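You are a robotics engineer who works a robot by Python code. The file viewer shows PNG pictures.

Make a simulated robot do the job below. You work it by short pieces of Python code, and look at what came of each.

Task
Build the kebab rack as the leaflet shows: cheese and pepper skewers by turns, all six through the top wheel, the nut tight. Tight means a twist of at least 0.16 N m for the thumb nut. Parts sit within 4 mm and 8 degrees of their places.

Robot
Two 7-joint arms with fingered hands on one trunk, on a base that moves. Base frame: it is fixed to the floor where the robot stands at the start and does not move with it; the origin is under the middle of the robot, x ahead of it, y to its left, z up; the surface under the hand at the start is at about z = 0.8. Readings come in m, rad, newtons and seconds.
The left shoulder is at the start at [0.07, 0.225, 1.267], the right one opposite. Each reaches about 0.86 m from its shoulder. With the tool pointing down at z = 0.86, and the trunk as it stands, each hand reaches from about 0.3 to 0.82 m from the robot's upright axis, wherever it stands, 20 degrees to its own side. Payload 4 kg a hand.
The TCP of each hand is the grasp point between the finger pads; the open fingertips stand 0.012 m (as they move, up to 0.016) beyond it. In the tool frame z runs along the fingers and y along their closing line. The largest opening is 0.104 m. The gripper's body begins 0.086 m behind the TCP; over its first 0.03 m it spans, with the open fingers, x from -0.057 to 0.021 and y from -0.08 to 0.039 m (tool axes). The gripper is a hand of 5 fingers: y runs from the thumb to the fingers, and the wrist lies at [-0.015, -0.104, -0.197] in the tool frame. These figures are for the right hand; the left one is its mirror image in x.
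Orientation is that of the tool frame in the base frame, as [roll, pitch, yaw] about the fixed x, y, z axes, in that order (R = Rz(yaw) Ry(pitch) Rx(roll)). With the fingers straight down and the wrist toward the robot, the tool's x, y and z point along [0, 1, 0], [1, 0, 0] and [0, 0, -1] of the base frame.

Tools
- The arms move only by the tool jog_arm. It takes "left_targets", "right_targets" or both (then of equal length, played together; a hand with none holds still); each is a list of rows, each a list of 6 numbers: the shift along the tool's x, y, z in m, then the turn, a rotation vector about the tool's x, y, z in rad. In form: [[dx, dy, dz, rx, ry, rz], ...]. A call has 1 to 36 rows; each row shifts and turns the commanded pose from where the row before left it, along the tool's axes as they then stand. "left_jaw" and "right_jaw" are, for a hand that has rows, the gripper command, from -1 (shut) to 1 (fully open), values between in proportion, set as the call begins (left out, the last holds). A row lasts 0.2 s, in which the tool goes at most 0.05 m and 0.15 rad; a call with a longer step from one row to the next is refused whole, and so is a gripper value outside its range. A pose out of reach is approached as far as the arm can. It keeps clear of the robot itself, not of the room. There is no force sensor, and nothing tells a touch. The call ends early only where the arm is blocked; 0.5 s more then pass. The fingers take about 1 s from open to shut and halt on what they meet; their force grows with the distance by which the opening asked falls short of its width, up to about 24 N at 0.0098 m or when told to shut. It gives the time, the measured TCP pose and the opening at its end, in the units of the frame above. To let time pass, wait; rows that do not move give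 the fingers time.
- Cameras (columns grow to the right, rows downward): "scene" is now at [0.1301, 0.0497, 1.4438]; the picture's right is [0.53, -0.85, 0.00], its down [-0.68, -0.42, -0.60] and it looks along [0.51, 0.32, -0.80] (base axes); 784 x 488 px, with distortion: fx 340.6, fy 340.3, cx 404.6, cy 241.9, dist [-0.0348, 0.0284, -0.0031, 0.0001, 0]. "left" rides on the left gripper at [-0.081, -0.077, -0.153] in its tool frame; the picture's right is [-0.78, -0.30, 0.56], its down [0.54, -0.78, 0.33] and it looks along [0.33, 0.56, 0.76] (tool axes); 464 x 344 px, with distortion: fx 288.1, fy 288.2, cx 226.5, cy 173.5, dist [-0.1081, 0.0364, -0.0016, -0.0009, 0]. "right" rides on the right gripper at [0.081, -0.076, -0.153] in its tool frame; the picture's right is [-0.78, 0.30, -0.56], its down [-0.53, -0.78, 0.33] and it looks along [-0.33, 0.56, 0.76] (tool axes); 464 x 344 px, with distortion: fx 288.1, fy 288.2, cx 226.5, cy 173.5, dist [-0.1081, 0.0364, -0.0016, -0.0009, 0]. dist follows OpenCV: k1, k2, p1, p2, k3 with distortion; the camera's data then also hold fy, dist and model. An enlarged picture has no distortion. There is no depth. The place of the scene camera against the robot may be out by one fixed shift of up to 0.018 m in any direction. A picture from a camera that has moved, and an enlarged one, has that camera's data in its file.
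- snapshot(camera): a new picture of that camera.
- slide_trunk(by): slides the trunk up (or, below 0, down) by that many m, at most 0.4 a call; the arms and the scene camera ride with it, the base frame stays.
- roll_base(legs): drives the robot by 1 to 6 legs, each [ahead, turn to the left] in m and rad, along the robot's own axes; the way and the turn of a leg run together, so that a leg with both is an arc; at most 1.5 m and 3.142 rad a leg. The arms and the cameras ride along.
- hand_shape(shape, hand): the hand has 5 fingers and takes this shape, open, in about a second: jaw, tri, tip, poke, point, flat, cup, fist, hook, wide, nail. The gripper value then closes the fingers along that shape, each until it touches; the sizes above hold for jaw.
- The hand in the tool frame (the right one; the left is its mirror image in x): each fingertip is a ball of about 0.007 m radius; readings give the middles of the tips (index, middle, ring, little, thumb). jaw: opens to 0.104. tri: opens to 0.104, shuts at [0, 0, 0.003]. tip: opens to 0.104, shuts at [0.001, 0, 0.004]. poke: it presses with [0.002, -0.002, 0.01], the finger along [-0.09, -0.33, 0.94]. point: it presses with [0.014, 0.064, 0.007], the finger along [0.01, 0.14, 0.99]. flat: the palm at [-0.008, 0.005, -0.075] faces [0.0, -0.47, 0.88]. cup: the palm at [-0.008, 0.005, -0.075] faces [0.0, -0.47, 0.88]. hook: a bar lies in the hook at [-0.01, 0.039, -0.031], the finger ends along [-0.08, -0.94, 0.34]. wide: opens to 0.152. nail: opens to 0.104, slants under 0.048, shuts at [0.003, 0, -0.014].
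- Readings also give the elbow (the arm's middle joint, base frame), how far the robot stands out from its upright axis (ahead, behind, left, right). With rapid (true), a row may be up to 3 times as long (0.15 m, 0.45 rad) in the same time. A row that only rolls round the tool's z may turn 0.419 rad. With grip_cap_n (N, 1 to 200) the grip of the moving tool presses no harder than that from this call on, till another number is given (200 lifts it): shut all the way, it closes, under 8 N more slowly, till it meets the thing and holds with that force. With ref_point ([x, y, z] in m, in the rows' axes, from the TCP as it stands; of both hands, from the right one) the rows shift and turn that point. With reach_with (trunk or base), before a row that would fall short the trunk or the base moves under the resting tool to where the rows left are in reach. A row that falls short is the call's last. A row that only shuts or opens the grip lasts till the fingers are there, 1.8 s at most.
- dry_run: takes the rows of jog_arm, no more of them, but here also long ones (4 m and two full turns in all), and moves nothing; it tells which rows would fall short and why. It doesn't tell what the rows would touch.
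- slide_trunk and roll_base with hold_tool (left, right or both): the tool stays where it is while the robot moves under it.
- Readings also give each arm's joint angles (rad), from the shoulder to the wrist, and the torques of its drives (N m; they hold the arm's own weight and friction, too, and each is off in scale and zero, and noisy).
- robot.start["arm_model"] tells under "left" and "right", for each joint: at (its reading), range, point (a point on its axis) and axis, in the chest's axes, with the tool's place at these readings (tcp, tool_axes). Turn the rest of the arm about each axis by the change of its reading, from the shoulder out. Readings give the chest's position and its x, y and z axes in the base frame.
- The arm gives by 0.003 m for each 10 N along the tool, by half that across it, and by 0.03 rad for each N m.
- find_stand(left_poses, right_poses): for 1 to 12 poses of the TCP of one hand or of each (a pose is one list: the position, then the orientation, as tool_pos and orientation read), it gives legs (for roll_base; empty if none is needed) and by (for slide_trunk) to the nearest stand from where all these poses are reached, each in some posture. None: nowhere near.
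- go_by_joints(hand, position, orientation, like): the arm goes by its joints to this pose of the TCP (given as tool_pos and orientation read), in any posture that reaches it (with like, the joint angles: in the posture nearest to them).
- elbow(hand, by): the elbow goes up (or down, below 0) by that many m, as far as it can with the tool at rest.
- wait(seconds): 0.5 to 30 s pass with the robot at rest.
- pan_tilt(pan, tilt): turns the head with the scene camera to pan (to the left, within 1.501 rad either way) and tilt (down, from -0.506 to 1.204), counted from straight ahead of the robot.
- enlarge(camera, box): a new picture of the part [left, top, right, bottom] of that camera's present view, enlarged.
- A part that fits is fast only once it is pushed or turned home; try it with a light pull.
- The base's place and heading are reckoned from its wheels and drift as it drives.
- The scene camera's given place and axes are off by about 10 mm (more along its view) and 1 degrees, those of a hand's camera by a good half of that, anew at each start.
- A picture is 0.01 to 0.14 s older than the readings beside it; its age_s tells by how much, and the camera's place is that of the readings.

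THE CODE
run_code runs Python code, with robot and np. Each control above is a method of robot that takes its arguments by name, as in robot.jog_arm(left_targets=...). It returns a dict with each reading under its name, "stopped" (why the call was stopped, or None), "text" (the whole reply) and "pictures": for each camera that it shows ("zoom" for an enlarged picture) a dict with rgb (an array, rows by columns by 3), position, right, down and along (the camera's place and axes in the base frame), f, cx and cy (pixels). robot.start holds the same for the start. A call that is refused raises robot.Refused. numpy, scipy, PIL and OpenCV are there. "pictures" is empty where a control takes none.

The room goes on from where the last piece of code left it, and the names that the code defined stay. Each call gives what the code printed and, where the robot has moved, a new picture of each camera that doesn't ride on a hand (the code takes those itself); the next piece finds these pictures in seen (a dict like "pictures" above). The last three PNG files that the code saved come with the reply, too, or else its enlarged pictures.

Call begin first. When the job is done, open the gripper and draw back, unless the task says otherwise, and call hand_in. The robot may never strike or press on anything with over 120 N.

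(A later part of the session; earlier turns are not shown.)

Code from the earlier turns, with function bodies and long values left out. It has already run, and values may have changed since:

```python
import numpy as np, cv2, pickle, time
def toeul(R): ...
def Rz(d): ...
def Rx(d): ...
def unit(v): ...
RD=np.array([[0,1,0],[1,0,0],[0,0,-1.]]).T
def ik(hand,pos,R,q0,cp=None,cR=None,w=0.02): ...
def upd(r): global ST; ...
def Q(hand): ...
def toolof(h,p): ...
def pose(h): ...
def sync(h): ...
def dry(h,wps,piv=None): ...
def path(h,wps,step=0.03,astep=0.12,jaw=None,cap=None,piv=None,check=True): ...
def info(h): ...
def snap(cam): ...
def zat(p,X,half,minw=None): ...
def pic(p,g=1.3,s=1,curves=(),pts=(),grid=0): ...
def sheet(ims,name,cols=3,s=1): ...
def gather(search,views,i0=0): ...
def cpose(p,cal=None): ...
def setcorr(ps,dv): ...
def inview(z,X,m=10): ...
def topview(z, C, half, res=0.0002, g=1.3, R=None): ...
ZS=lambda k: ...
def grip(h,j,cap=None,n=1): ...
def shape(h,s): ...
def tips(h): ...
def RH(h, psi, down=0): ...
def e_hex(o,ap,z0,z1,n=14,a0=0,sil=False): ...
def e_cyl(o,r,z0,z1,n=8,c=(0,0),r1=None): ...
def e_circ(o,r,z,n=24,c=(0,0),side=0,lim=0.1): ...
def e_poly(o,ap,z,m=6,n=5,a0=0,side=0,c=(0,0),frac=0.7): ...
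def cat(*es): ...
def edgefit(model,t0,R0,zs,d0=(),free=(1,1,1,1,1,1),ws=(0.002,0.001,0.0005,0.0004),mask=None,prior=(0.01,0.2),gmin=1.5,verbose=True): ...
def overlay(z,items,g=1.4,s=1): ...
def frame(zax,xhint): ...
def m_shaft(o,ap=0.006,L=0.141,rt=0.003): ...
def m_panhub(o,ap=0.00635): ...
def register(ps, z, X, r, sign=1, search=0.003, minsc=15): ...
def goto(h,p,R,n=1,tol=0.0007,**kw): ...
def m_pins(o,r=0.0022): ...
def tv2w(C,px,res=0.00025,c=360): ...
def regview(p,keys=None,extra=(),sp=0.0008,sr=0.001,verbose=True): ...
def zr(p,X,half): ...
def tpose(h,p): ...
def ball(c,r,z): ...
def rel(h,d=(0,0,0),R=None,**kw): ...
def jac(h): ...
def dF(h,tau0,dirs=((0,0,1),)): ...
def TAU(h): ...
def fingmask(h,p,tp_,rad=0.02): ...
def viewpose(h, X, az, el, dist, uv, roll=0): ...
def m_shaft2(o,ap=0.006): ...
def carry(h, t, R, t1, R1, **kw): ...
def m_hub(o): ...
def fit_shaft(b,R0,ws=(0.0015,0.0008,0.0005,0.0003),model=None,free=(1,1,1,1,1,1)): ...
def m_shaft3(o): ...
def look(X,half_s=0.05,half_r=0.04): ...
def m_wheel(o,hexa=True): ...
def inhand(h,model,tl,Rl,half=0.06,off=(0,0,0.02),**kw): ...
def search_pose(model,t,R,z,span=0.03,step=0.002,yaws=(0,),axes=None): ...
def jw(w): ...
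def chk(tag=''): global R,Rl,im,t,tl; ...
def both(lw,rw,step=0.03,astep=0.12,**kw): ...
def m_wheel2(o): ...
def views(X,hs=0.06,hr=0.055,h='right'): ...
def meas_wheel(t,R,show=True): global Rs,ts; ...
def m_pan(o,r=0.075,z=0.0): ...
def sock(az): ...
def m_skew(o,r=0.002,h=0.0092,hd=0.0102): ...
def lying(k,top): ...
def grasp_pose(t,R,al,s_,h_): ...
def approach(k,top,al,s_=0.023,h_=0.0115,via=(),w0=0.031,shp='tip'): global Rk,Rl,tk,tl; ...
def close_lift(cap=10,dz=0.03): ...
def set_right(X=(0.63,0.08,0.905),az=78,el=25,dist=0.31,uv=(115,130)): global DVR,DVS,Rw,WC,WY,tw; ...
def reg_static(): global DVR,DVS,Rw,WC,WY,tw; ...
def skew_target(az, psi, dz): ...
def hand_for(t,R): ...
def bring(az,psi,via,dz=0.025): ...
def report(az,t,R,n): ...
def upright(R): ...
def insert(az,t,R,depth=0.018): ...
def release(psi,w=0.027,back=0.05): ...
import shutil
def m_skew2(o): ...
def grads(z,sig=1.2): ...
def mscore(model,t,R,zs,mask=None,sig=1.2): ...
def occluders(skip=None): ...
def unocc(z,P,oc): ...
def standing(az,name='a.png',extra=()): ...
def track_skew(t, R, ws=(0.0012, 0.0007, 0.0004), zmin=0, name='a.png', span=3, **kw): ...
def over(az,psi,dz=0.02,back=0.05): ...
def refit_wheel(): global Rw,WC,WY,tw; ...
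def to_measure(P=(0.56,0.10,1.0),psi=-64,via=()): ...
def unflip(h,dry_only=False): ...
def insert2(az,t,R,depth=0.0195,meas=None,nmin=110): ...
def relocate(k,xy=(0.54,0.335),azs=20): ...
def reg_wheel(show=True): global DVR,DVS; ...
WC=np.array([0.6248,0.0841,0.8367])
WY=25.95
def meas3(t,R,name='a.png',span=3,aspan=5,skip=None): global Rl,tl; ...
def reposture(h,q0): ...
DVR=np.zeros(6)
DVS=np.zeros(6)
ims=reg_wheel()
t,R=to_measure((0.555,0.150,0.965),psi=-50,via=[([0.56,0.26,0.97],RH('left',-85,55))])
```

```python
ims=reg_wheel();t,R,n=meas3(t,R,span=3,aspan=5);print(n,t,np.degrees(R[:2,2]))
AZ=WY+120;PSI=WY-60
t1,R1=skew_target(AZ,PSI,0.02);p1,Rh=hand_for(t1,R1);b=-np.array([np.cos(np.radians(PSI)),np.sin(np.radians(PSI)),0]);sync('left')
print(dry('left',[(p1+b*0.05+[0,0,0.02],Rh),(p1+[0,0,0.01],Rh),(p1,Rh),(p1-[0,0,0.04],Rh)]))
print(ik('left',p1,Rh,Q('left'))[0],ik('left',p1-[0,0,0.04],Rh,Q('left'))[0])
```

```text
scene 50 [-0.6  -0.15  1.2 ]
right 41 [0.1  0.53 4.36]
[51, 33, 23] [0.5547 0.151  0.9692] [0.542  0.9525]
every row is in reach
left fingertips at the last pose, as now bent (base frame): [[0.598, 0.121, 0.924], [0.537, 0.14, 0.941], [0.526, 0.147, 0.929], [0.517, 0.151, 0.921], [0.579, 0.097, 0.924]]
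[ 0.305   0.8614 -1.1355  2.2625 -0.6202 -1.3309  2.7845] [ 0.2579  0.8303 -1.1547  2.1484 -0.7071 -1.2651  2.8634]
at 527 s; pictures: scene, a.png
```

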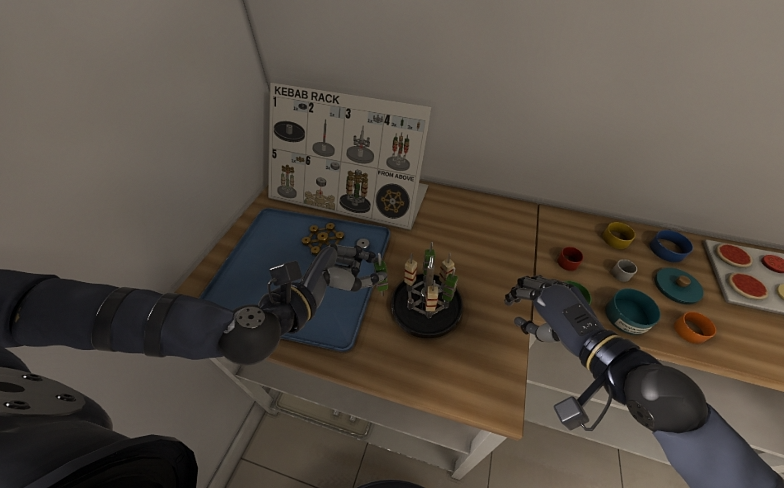

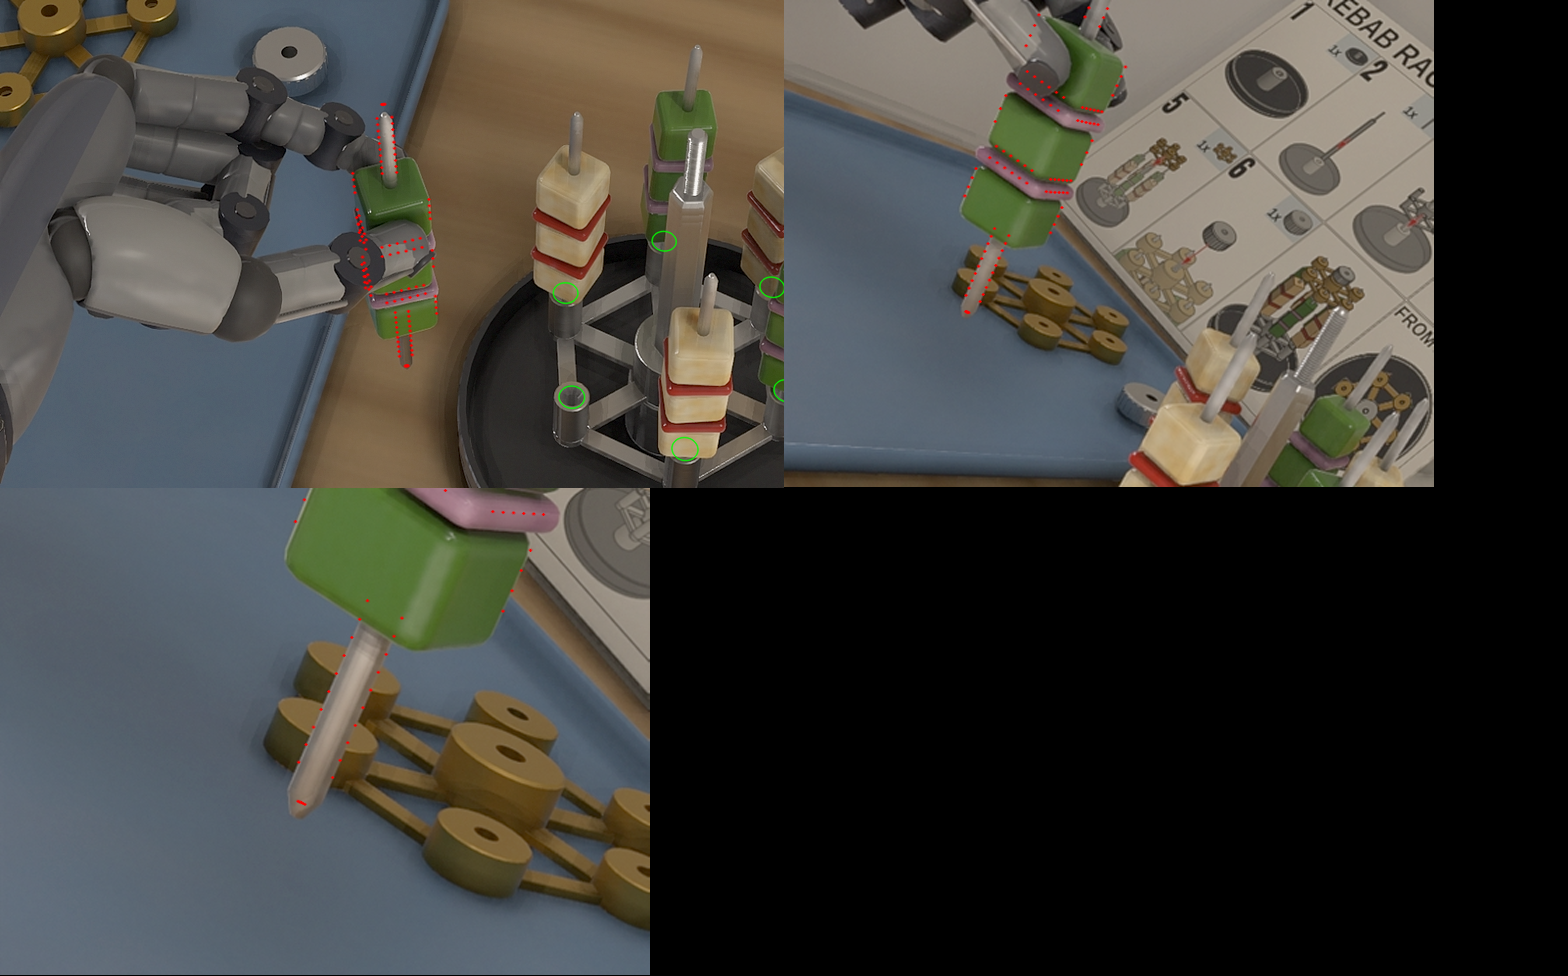

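```python
def reg_wheel(reset=False,span=3):
    global DVR,DVS
    if reset: DVR=np.zeros(6);DVS=np.zeros(6)
    oc=[o for o in occluders() if o[2]>0.86 or o[1]==0.0078];m=lambda z,P,Pl:unocc(z,P,oc)&((Pl[:,2]<0.023)|(np.hypot(Pl[:,0],Pl[:,1])>0.02))
    s,r_,za,zb=views(WC+[0,0,0.012],0.05,0.05);ims=[]
    for z,dv,s_ in ((za,DVS,1),(zb,DVR,1.4)):
        o=cpose(z)[0];vd=unit(WC+[0,0,0.012]-o);sd=unit(np.cross(vd,[0,0,1]));ud=unit(np.cross(sd,vd));g=np.arange(-span,span+.1,0.5)*0.001
        b=max(((mscore(m_wheel2,WC+sd*a+ud*c,Rz(WY-30),[z],m),a,c) for a in g for c in g))
        t,R,_=edgefit(m_wheel2,WC+sd*b[1]+ud*b[2],Rz(WY-30),[z],ws=(0.0008,0.0005,0.0004),free=(1,1,1,0,0,0),mask=m,verbose=False,prior=(0.001,0.01))
        d=t-WC;d-=vd*(d@vd);dv[:3]-=d;setcorr([z],dv);print(z['cam'],FITN,(d*1000).round(2),'dv',(dv[:3]*1000).round(1));ims.append(overlay(z,[(m_wheel2,WC,Rz(WY-30))],s=s_))
    return ims
ims=reg_wheel(True,5);sheet(ims,'b.png',2);info('right')
t,R,n=meas3(t,R,span=4.5,aspan=4);print(n,t,np.degrees(R[:2,2]))
```

```text
scene 46 [0.12 0.34 0.13] dv [-0.1 -0.3 -0.1]
right 40 [1.1  1.19 2.41] dv [-1.1 -1.2 -2.4]
right pos [ 0.5937 -0.0802  0.9532] err mm [ 0.55 -0.38  0.85] deg [ 0.32  0.23 -0.15] w 0.0209 elbow [0.2732, -0.4702, 1.0193] q [ 0.3   0.67 -0.76  2.05  0.63 -0.51  0.13] chest [0.1102, -0.0499, 1.2682] out [0.535, 0.27, 0.608, 0.498]
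[59, 49, 31] [0.5543 0.1513 0.9671] [0.263  0.7345]
at 527 s; pictures: b.png, a.png
```

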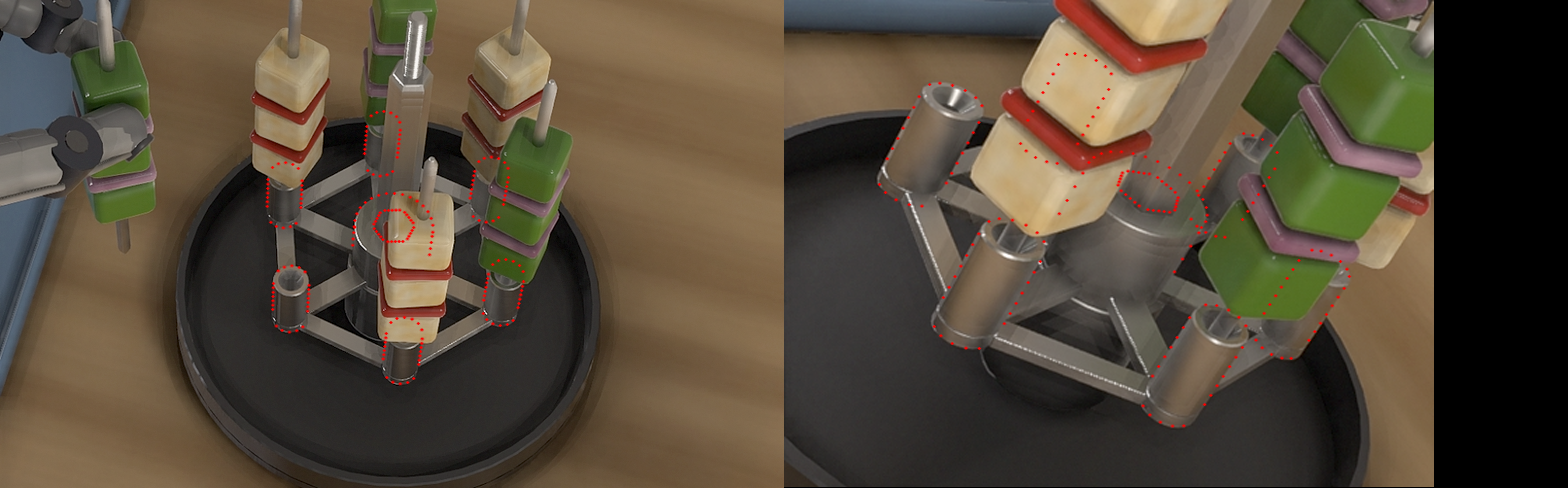

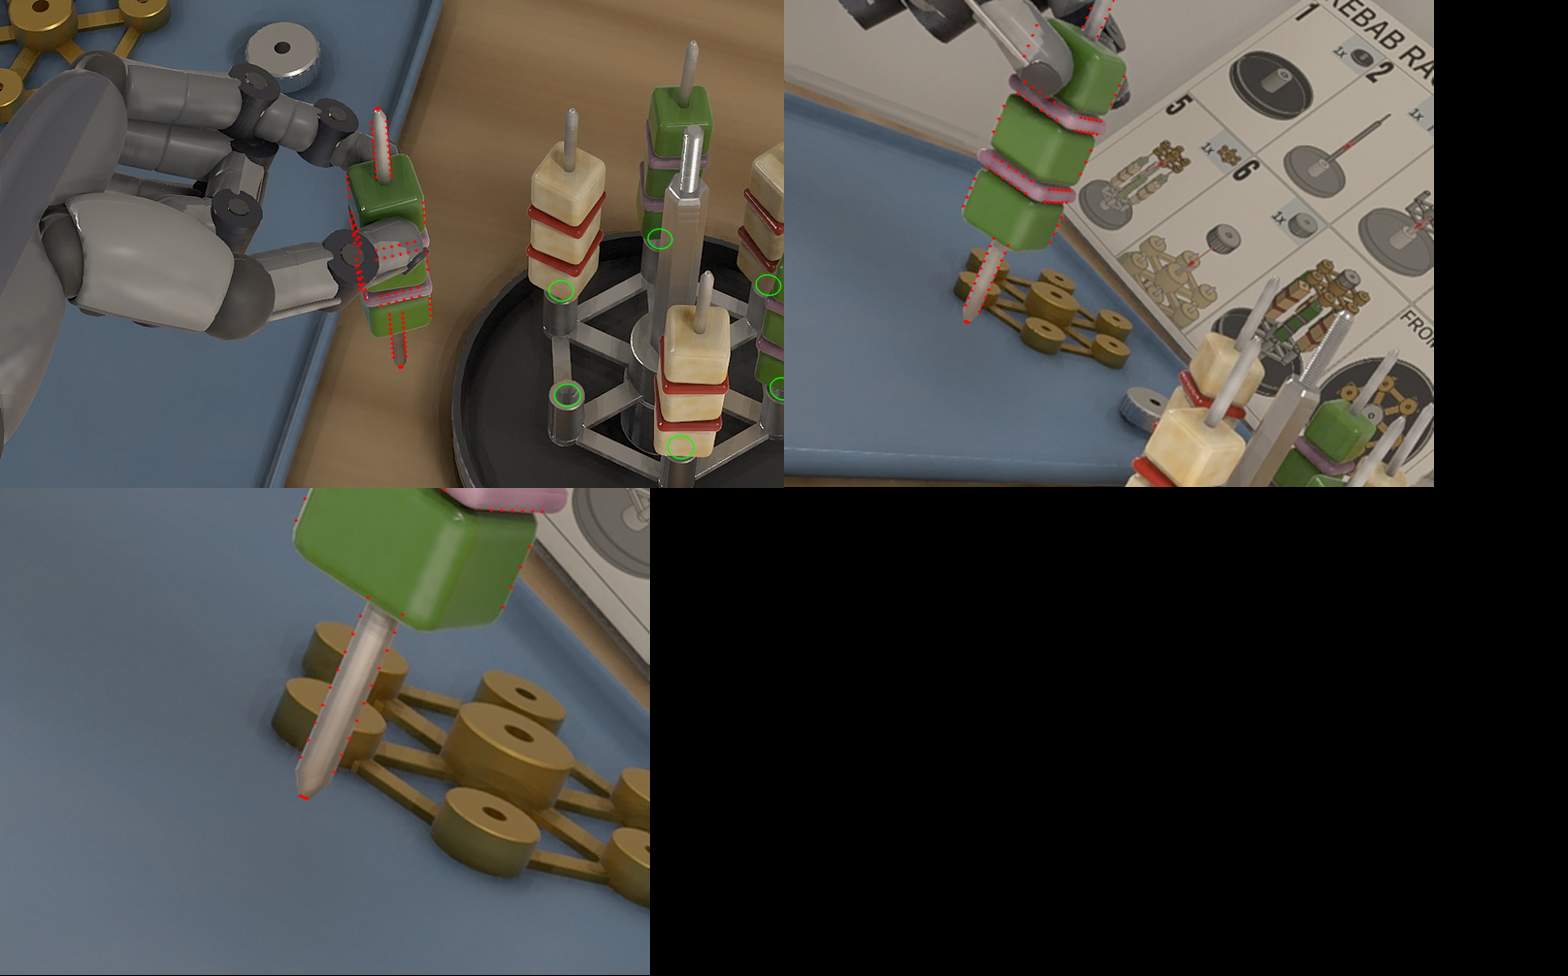

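```python
def meas4(t,R,span=2.25,aspan=3):
    with contextlib.redirect_stdout(io.StringIO()): reg_wheel(True,4)
    return meas3(t,R,span=span,aspan=aspan)
import contextlib,io
t1,R1=skew_target(AZ,PSI,0.02);p1,Rh=hand_for(t1,R1);sync('left')
path('left',[(p1+b*0.05+[0,0,0.02],Rh),(p1+[0,0,0.01],Rh),(p1,Rh)],step=0.015,astep=0.1);info('left')
t,R,n=meas4(t1,R1,span=4.5,aspan=5);report(AZ,t,R,n);print(DVR)
```

```text
left pos [0.5862 0.1104 0.9664] err mm [-1.05  0.03 -1.54] deg [ 0.11  0.27 -0.15] w 0.018 elbow [0.2554, 0.4117, 1.0534] q [ 0.3   0.86 -1.12  2.27 -0.61 -1.32  2.77] chest [0.1097, -0.0497, 1.2682] out [0.534, 0.27, 0.538, 0.498]
[56, 50, 32, 24] tip-socket mm [-1.3  0.3 19.2] lean deg [ 0.3 -0.1]
[-0.001  -0.0012 -0.0024  0.      0.      0.    ]
at 529 s; pictures: scene, a.png
```

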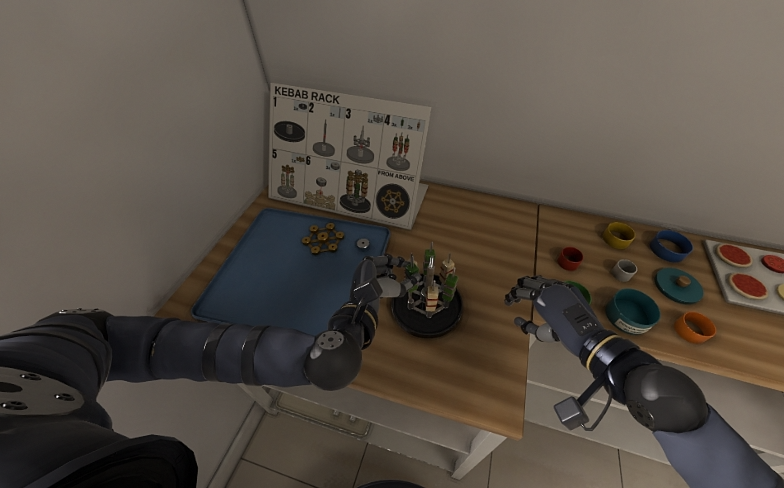

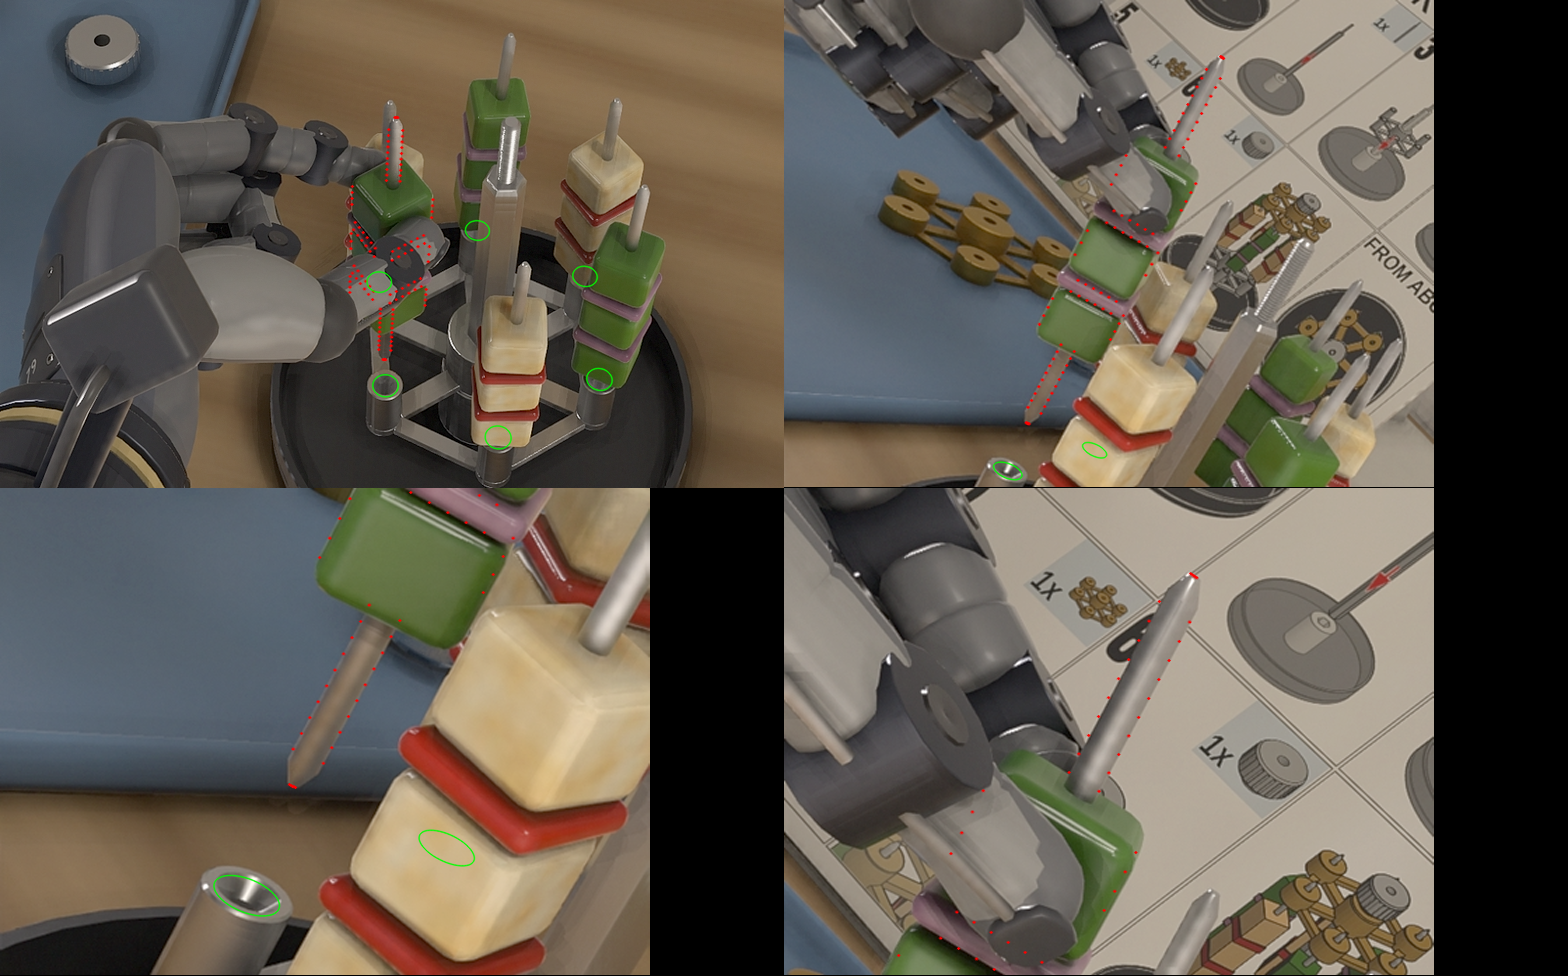

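```python
t,R=insert2(AZ,t,R,meas=lambda t,R:meas4(t,R,span=1.5,aspan=2))
```

```text
[54, 47, 32, 30] tip-socket mm [ 0.8 -0.3  9.5] lean deg [ 0.4 -0. ]
[53, 35, 29, 31] tip-socket mm [0.6 1.4 1.7] lean deg [ 0.2 -0.5]
[49, 40, 26, 28] tip-socket mm [0.  1.1 2.3] lean deg [ 0.2 -0.5]
[54, 47, 31, 26] tip-socket mm [-0.2  0.   2.5] lean deg [ 0.  -0.6]
f -0.2 [54, 38, 28, 29] tip-socket mm [-0.1 -0.1  0.2] lean deg [ 0.1 -0.5]
f -0.2 [52, 32, 24, 30] tip-socket mm [-0.1 -0.4 -1.9] lean deg [ 0.2 -0.5]
f -0.1 [50, 29, 28, 31] tip-socket mm [ 0.1 -0.2 -3.2] lean deg [ 0.2 -0.5]
f -0.2 [50, 35, 26, 28] tip-socket mm [ 0.3 -0.2 -5.4] lean deg [ 0.1 -0.6]
f -0.1 [39, 34, 21, 31] tip-socket mm [ 0.1  0.6 -9.6] lean deg [ 0.2 -0.3]
f -0.4 [46, 34, 20, 29] tip-socket mm [ -0.3  -0.  -13.9] lean deg [ 0.4 -0.1]
f 0.1 [46, 29, 16, 28] tip-socket mm [ -0.1   0.1 -17.4] lean deg [-0.2 -0.5]
f 0.2 [34, 25, 7, 24] tip-socket mm [ -0.7   0.2 -20.5] lean deg [0.6 0.1]
at 536 s; pictures: scene, a.png
```

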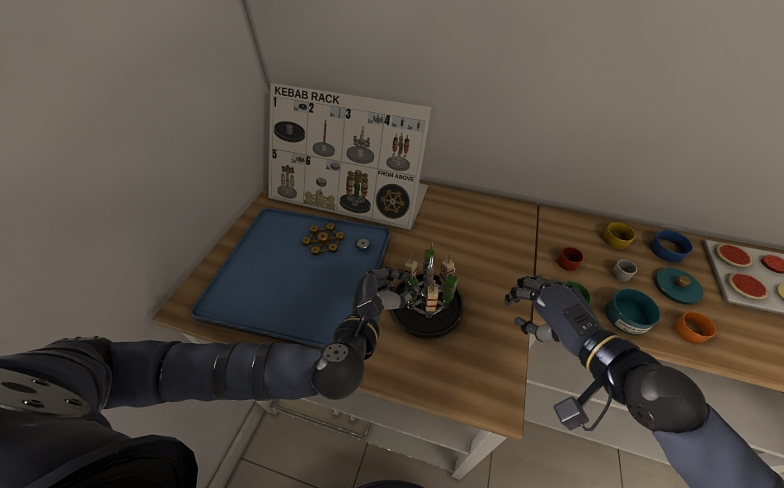

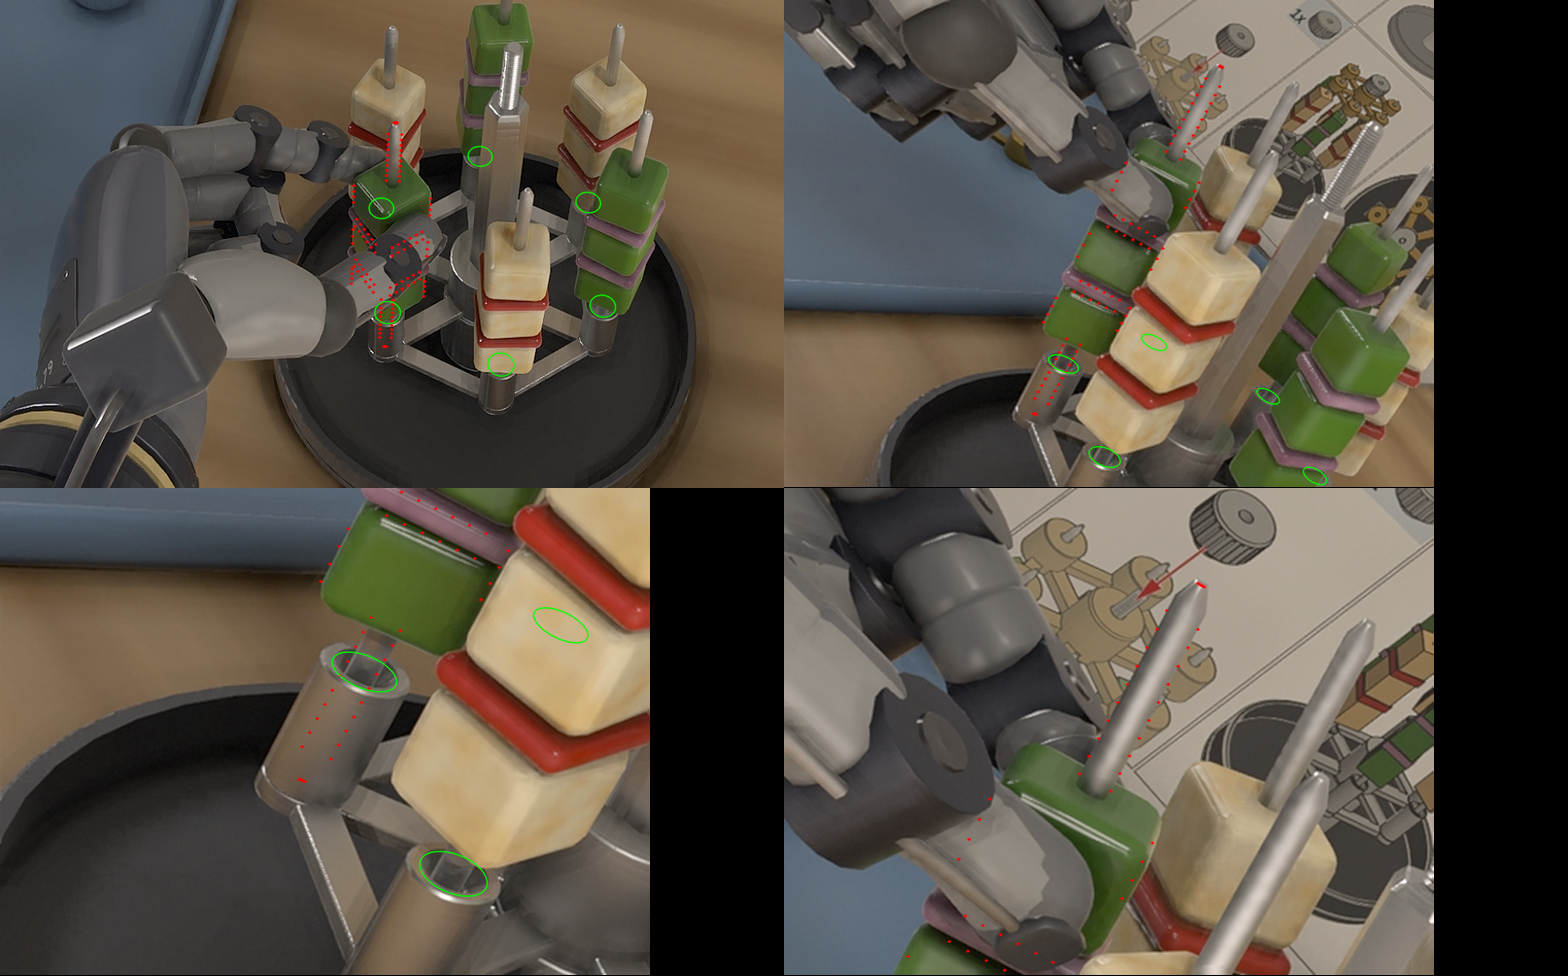

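```python
grip('left',jw(0.027),cap=200,n=2);tp,tR=sync('left')
path('left',[(tp+b*0.02,None),(tp+b*0.05+[0,0,0.005],None)],step=0.012)
path('left',[([0.57,0.24,0.93],RH('left',-55,40))]);info('left')
with contextlib.redirect_stdout(io.StringIO()): reg_wheel(True,4)
_=standing(AZ)
```

```text
left pos [0.5696 0.2382 0.9287] err mm [-0.45 -1.82 -1.3 ] deg [ 0.22 -0.36 -0.17] w 0.0262 elbow [0.2013, 0.4999, 1.1982] q [ 0.07  1.4  -0.83  2.16 -0.38 -0.56  2.76] chest [0.11, -0.0513, 1.2685] out [0.534, 0.27, 0.62, 0.498]
az 146 93 tip-socket [  0.    0.6 -20.9] top off [-2.7 -2.5] roll -2.0
at 541 s; pictures: scene, a.png
```

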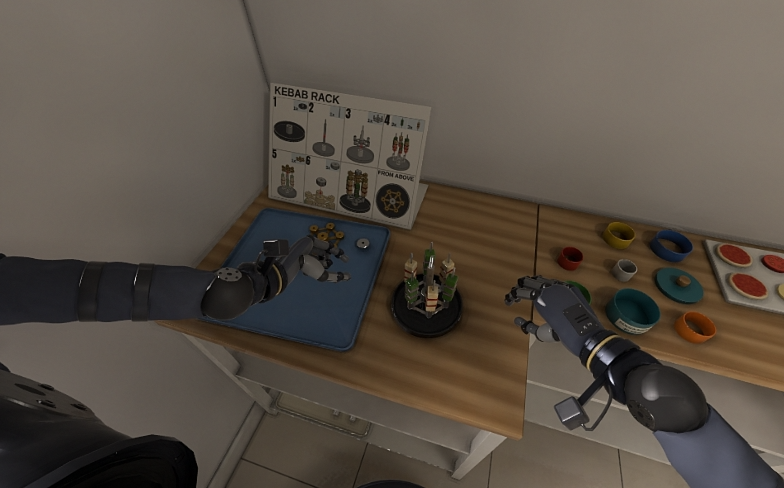

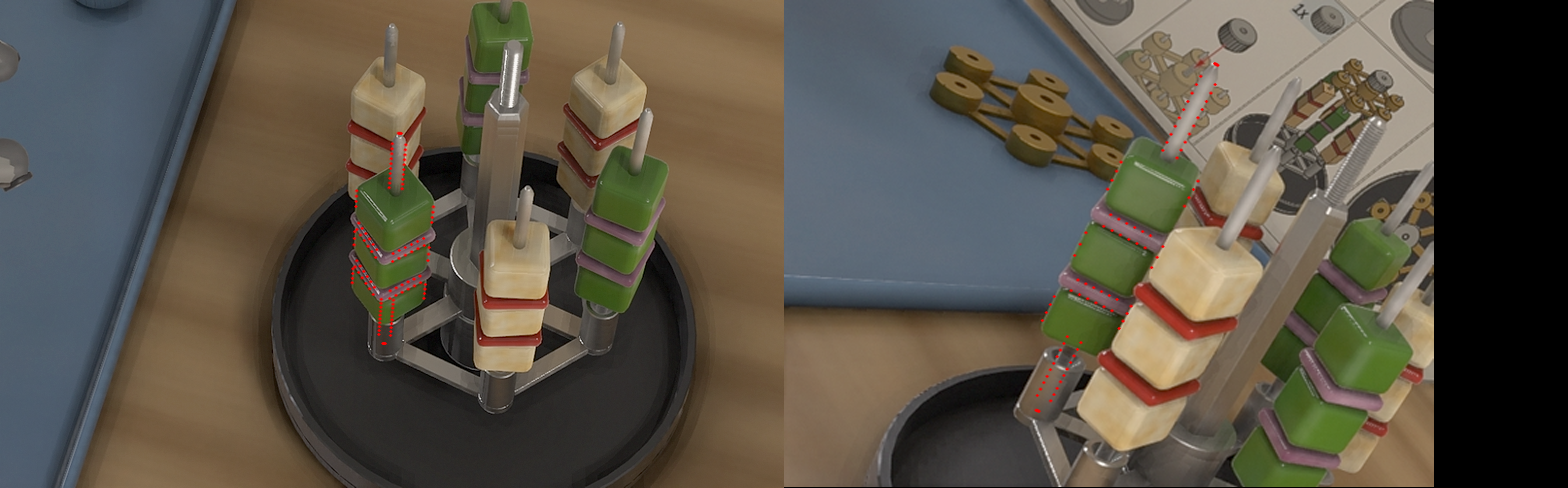

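```python
def m_top(o):
    es=[e_circ(o,0.0135,0.016,30),e_cyl(o,0.0135,0.005,0.014,4),e_circ(o,0.0034,0.016,10)]
    for k in range(6):
        a=np.radians(60*k);c=(0.042*np.cos(a),0.042*np.sin(a))
        es+=[e_circ(o,0.0105,0.011,22,c=c),e_circ(o,0.0026,0.011,8,c=c),e_cyl(o,0.0105,0.002,0.009,3,c=c),e_circ(o,0.0105,0.0,16,c=c,side=1,lim=0.3)]
    return cat(*es)
TW=np.array([0.6971,0.3916,0.8026]);RW=Rz(6.5)
s=snap('scene');s['dv']=DVS;setcorr([s],DVS);zs_=zr(s,TW+[0,0,0.008],0.06)
t,R,_=edgefit(m_top,TW,RW,[zs_],free=(1,1,0,0,0,1),ws=(0.0015,0.0008,0.0004));print(t,np.degrees(toeul(R)));im0=overlay(zs_,[(m_top,t,R)]);TW,RW=t,R
sync('left');Rg=Rz(6.5)@RD
path('left',[([0.60,0.32,0.92],Rz(-15)@RD),([TW[0],TW[1],0.89],Rg)]);shape('left','tri');grip('left',jw(0.034),cap=200);info('left');print((tips('left')*1000).round(1))
p=snap('left');z=zat(p,TW+[0,0,0.008],0.06)
sheet([im0,overlay(z,[(m_top,TW,RW)],s=1.4),pic(p,s=1.4)],'a.png',2)
```

```text
edgefit [('scene', 228, 129, 0.18)]
[0.697  0.3916 0.8026] [0.     0.     6.4961]
left pos [0.6958 0.3936 0.8898] err mm [-1.13  2.   -0.19] deg [-0.4   0.28  0.25] w 0.031 elbow [0.298, 0.4666, 1.1683] q [ 0.83  1.14 -1.12  1.47  0.95 -0.75  0.61] chest [0.1102, -0.05, 1.2682] out [0.646, 0.27, 0.585, 0.498]
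[[ -8.8  24.5   4.3]
 [  8.9  23.5   3.5]
 [ 25.3  -7.2 -56.8]
 [ 37.1  -7.7 -61. ]
 [  0.5 -22.6   2.8]]
at 547 s; pictures: scene, a.png
```

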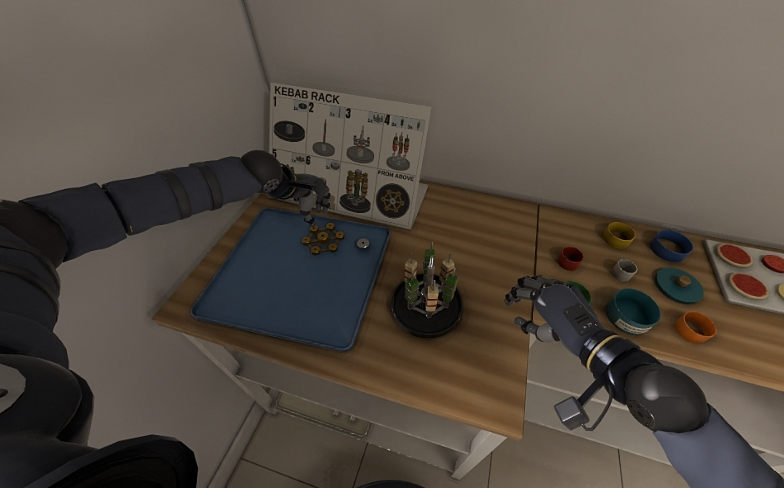

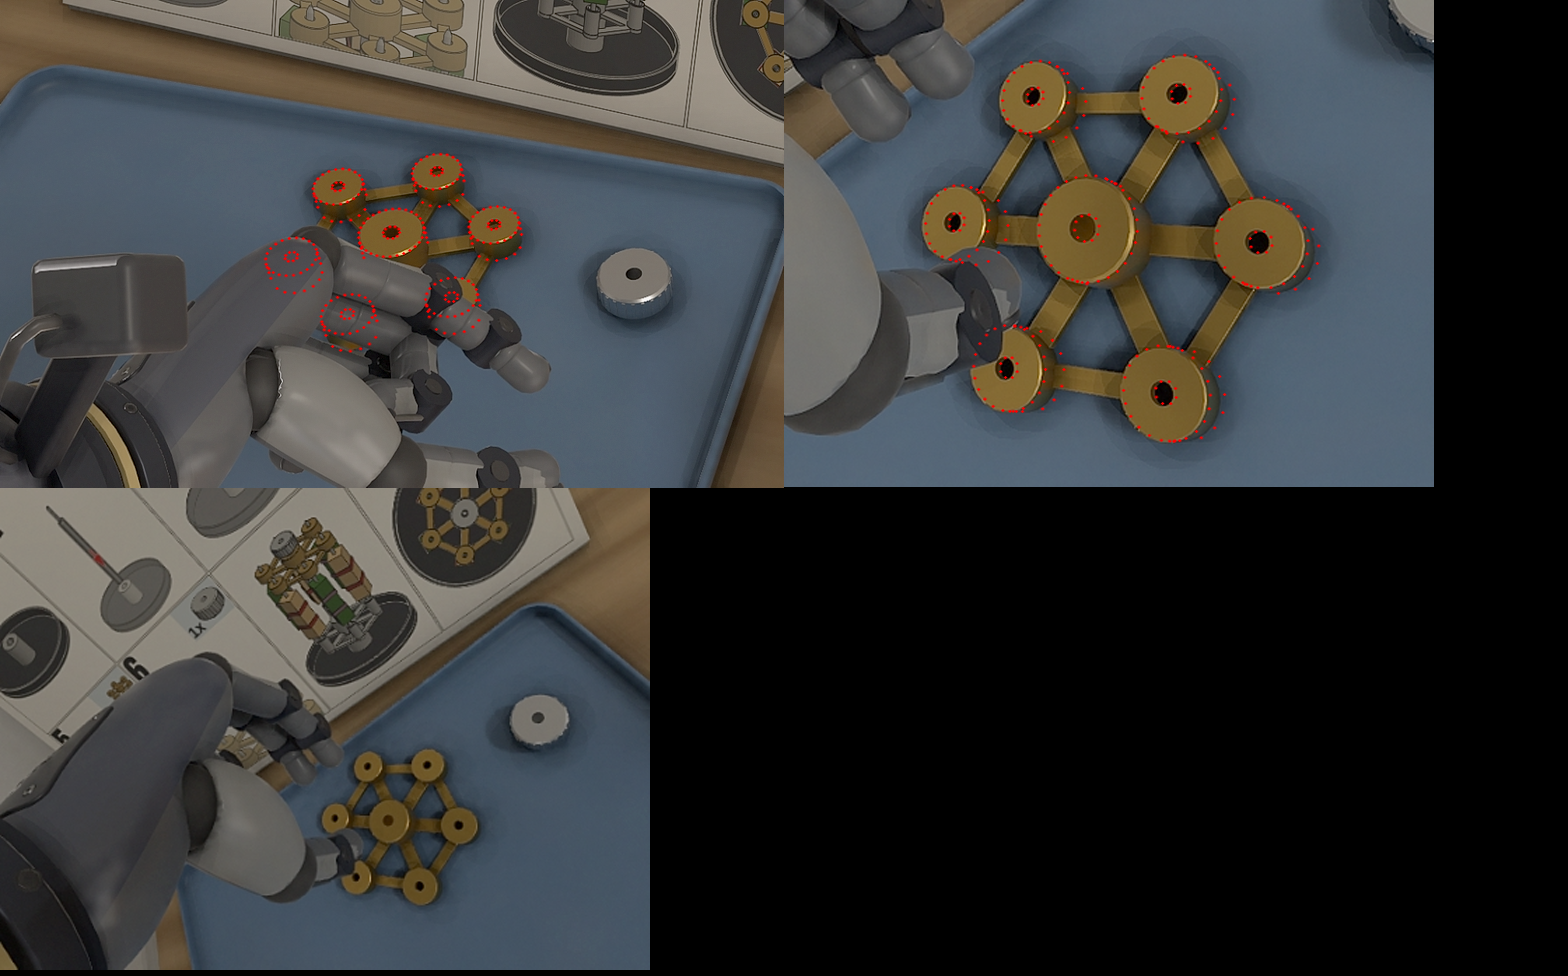

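```python
def see_top(t,R,free=(1,1,0,0,0,1),h='left',span=0.003):
    p=snap(h);tp,tR=toolof(h,p);z=zat(p,t+[0,0,0.008],0.058)
    sc,t,R=search_pose(m_top,t,R,z,span,0.0005)
    t,R,_=edgefit(m_top,t,R,[z],free=free,ws=(0.001,0.0006,0.0004),verbose=False)
    tl_=tR.T@(t-tp);print(FITN,'wheel in tool',(tl_*1000).round(1),'tips in wheel',((R.T@((tR@tips(h)[[0,1,4]].T).T+tp-t).T).T*1000).round(1).tolist())
    return t,R,tp,overlay(z,[(m_top,t,R)],s=1.5)
sync('left');goto('left',[TW[0],TW[1],0.842],Rg,step=0.012,n=0)
t,R,tp,im0=see_top(TW,RW)
d=t-tp;rel('left',[d[0],d[1],-0.008],step=0.004)
t,R,tp,im1=see_top(t,R);info('left')
sheet([im0,im1],'a.png',2)
```

```text
99 wheel in tool [ 0.6  0.4 39.2] tips in wheel [[24.2, -9.5, 34.8], [23.7, 8.4, 35.2], [-25.7, -0.7, 36.5]]
111 wheel in tool [-0.3 -0.4 31.7] tips in wheel [[24.9, -8.5, 27.3], [24.4, 9.4, 27.7], [-25.0, 0.3, 29.0]]
left pos [0.6974 0.3917 0.8343] err mm [ 0.23 -0.71  0.27] deg [0.21 0.11 0.12] w 0.0338 elbow [0.3095, 0.4513, 1.1453] q [ 0.76  1.06 -1.13  1.36  0.87 -0.65  0.63] chest [0.1103, -0.05, 1.2682] out [0.648, 0.27, 0.574, 0.498]
at 550 s; pictures: scene, a.png
```

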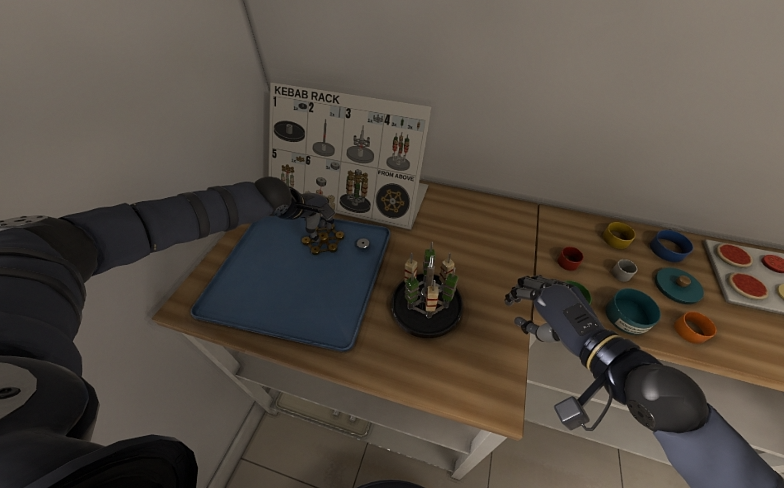

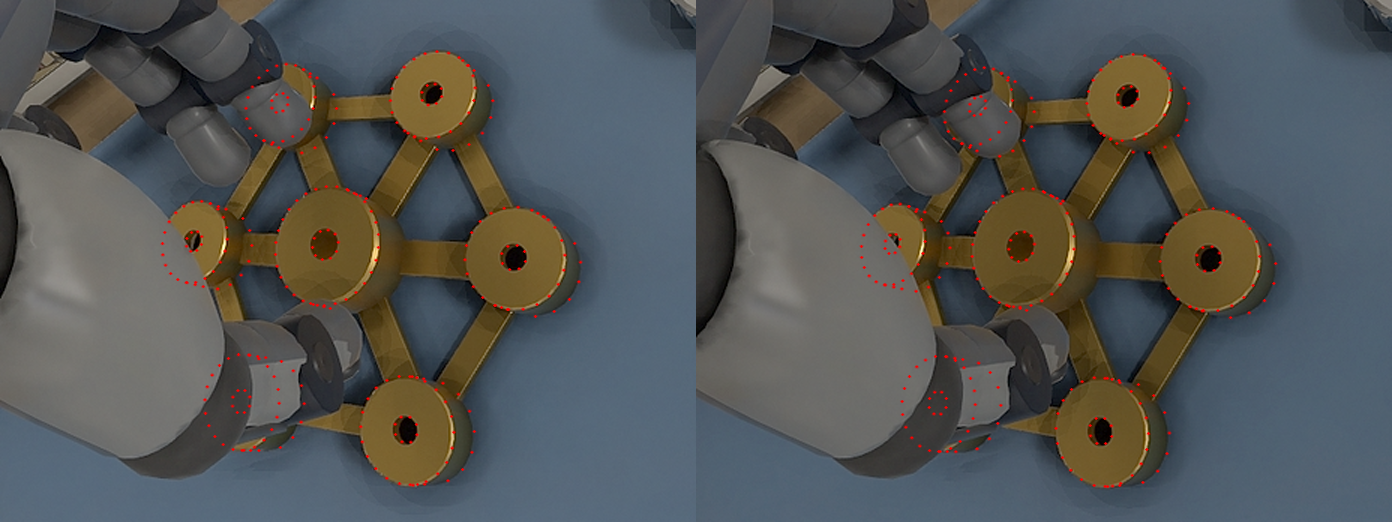

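```python
grip('left',jw(0.0285),n=3);t,R,tp,im0=see_top(t,R)
th=(R.T@(pose('left')[1]@tips('left')[4]+tp-t));dx=-0.0225-th[0];print('dx',dx)
rel('left',R@np.array([dx,-th[1]*0.5,-0.005]),step=0.003);tau0=TAU('left')
t,R,tp,im0=see_top(t,R)
for i in range(6):
    rel('left',[0,0,-0.002],step=0.002);f=dF('left',tau0)[0];z_=pose('left')[0][2];print('z %.4f f %.1f'%(z_,f))
    if f>1.5 or z_<0.8185: break
t,R,tp,im1=see_top(t,R);sheet([im0,im1],'a.png',2)
```

```text
112 wheel in tool [-0.3 -0.5 31.5] tips in wheel [[21.4, -9.2, 27.5], [21.5, 8.1, 27.5], [-18.6, 0.1, 28.7]]
dx -0.003860883009999108
103 wheel in tool [ 0.2  3.8 26.7] tips in wheel [[17.0, -9.7, 22.7], [17.2, 7.6, 22.7], [-25.2, -0.5, 23.7]]
z 0.8273 f 0.3
z 0.8245 f 0.0
z 0.8241 f 0.5
z 0.8215 f 0.3
z 0.8196 f 1.3
z 0.8191 f 2.5
74 wheel in tool [-0.1  2.6 16.5] tips in wheel [[18.3, -9.4, 12.5], [18.4, 7.9, 12.5], [-25.1, 1.0, 14.0]]
at 556 s; pictures: scene, a.png
```

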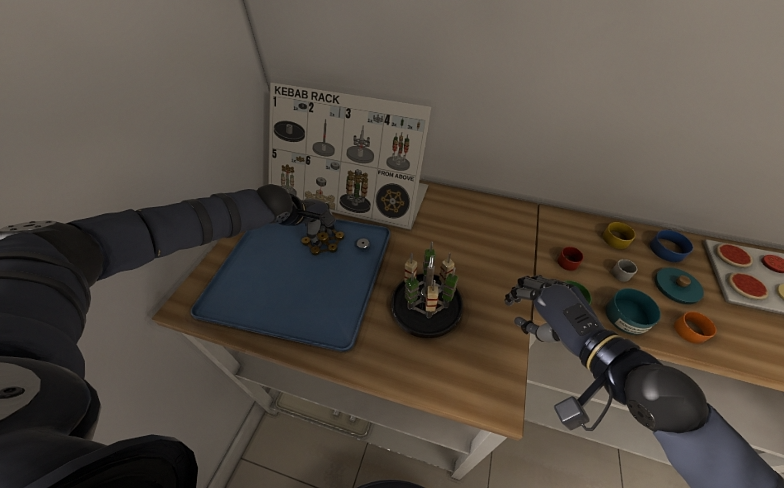

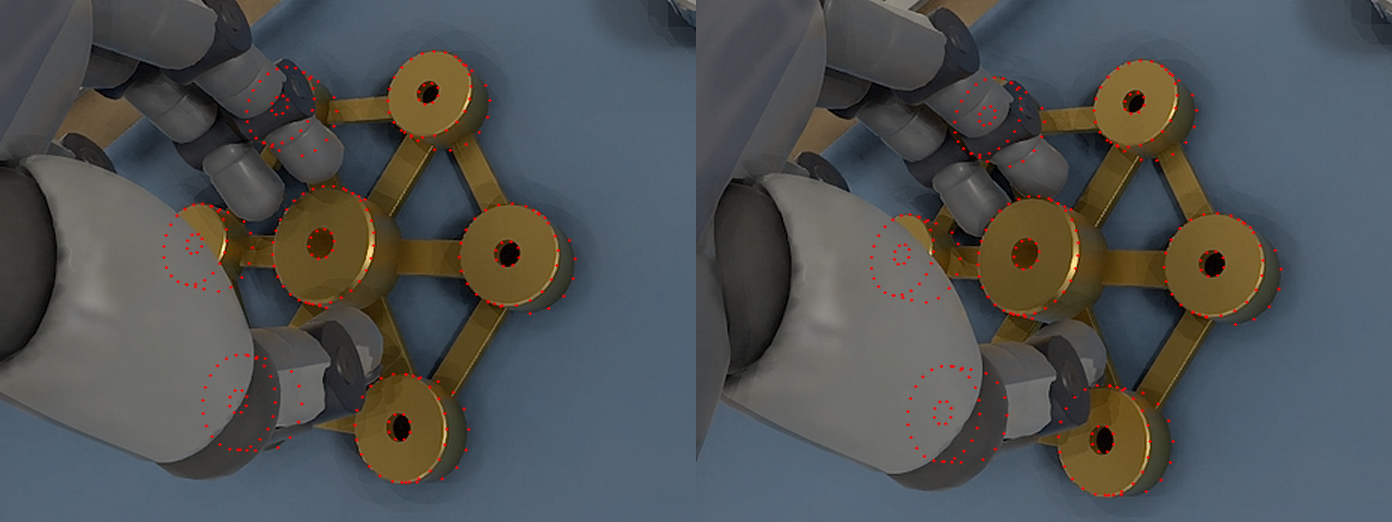

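```python
rel('left',R@np.array([0.002,0,0.0005]),step=0.002);print('f',dF('left',tau0));info('left')
t,R,tp,im0=see_top(t,R)
for i in range(2):
    f=dF('left',tau0)[0];z_=pose('left')[0][2];print('z %.4f f %.1f'%(z_,f))
    if f>1.5 or z_<0.8178: break
    rel('left',[0,0,-0.001],step=0.002)
t,R,tp,im1=see_top(t,R);sheet([im0,im1],'a.png',2);info('left');print(dF('left',tau0))
```

```text
f [3.9083]
left pos [0.6963 0.3918 0.8203] err mm [ 0.93 -0.39  2.75] deg [0.28 0.14 0.16] w 0.0277 elbow [0.3083, 0.4477, 1.1388] q [ 0.74  1.04 -1.13  1.33  0.85 -0.62  0.63] chest [0.1093, -0.0521, 1.2666] out [0.644, 0.27, 0.57, 0.498]
71 wheel in tool [ 0.2  1.9 17.6] tips in wheel [[19.0, -9.6, 13.7], [19.1, 7.7, 13.7], [-24.7, -0.5, 14.9]]
z 0.8203 f 3.9
74 wheel in tool [ 0.2  1.9 17.6] tips in wheel [[19.0, -9.6, 13.7], [19.1, 7.7, 13.7], [-24.7, -0.5, 14.9]]
left pos [0.6963 0.3918 0.8203] err mm [ 0.93 -0.39  2.75] deg [0.28 0.14 0.16] w 0.0277 elbow [0.3083, 0.4477, 1.1388] q [ 0.74  1.04 -1.13  1.33  0.85 -0.62  0.63] chest [0.1093, -0.0521, 1.2666] out [0.644, 0.27, 0.57, 0.498]
[3.9083]
at 557 s; pictures: scene, a.png
```

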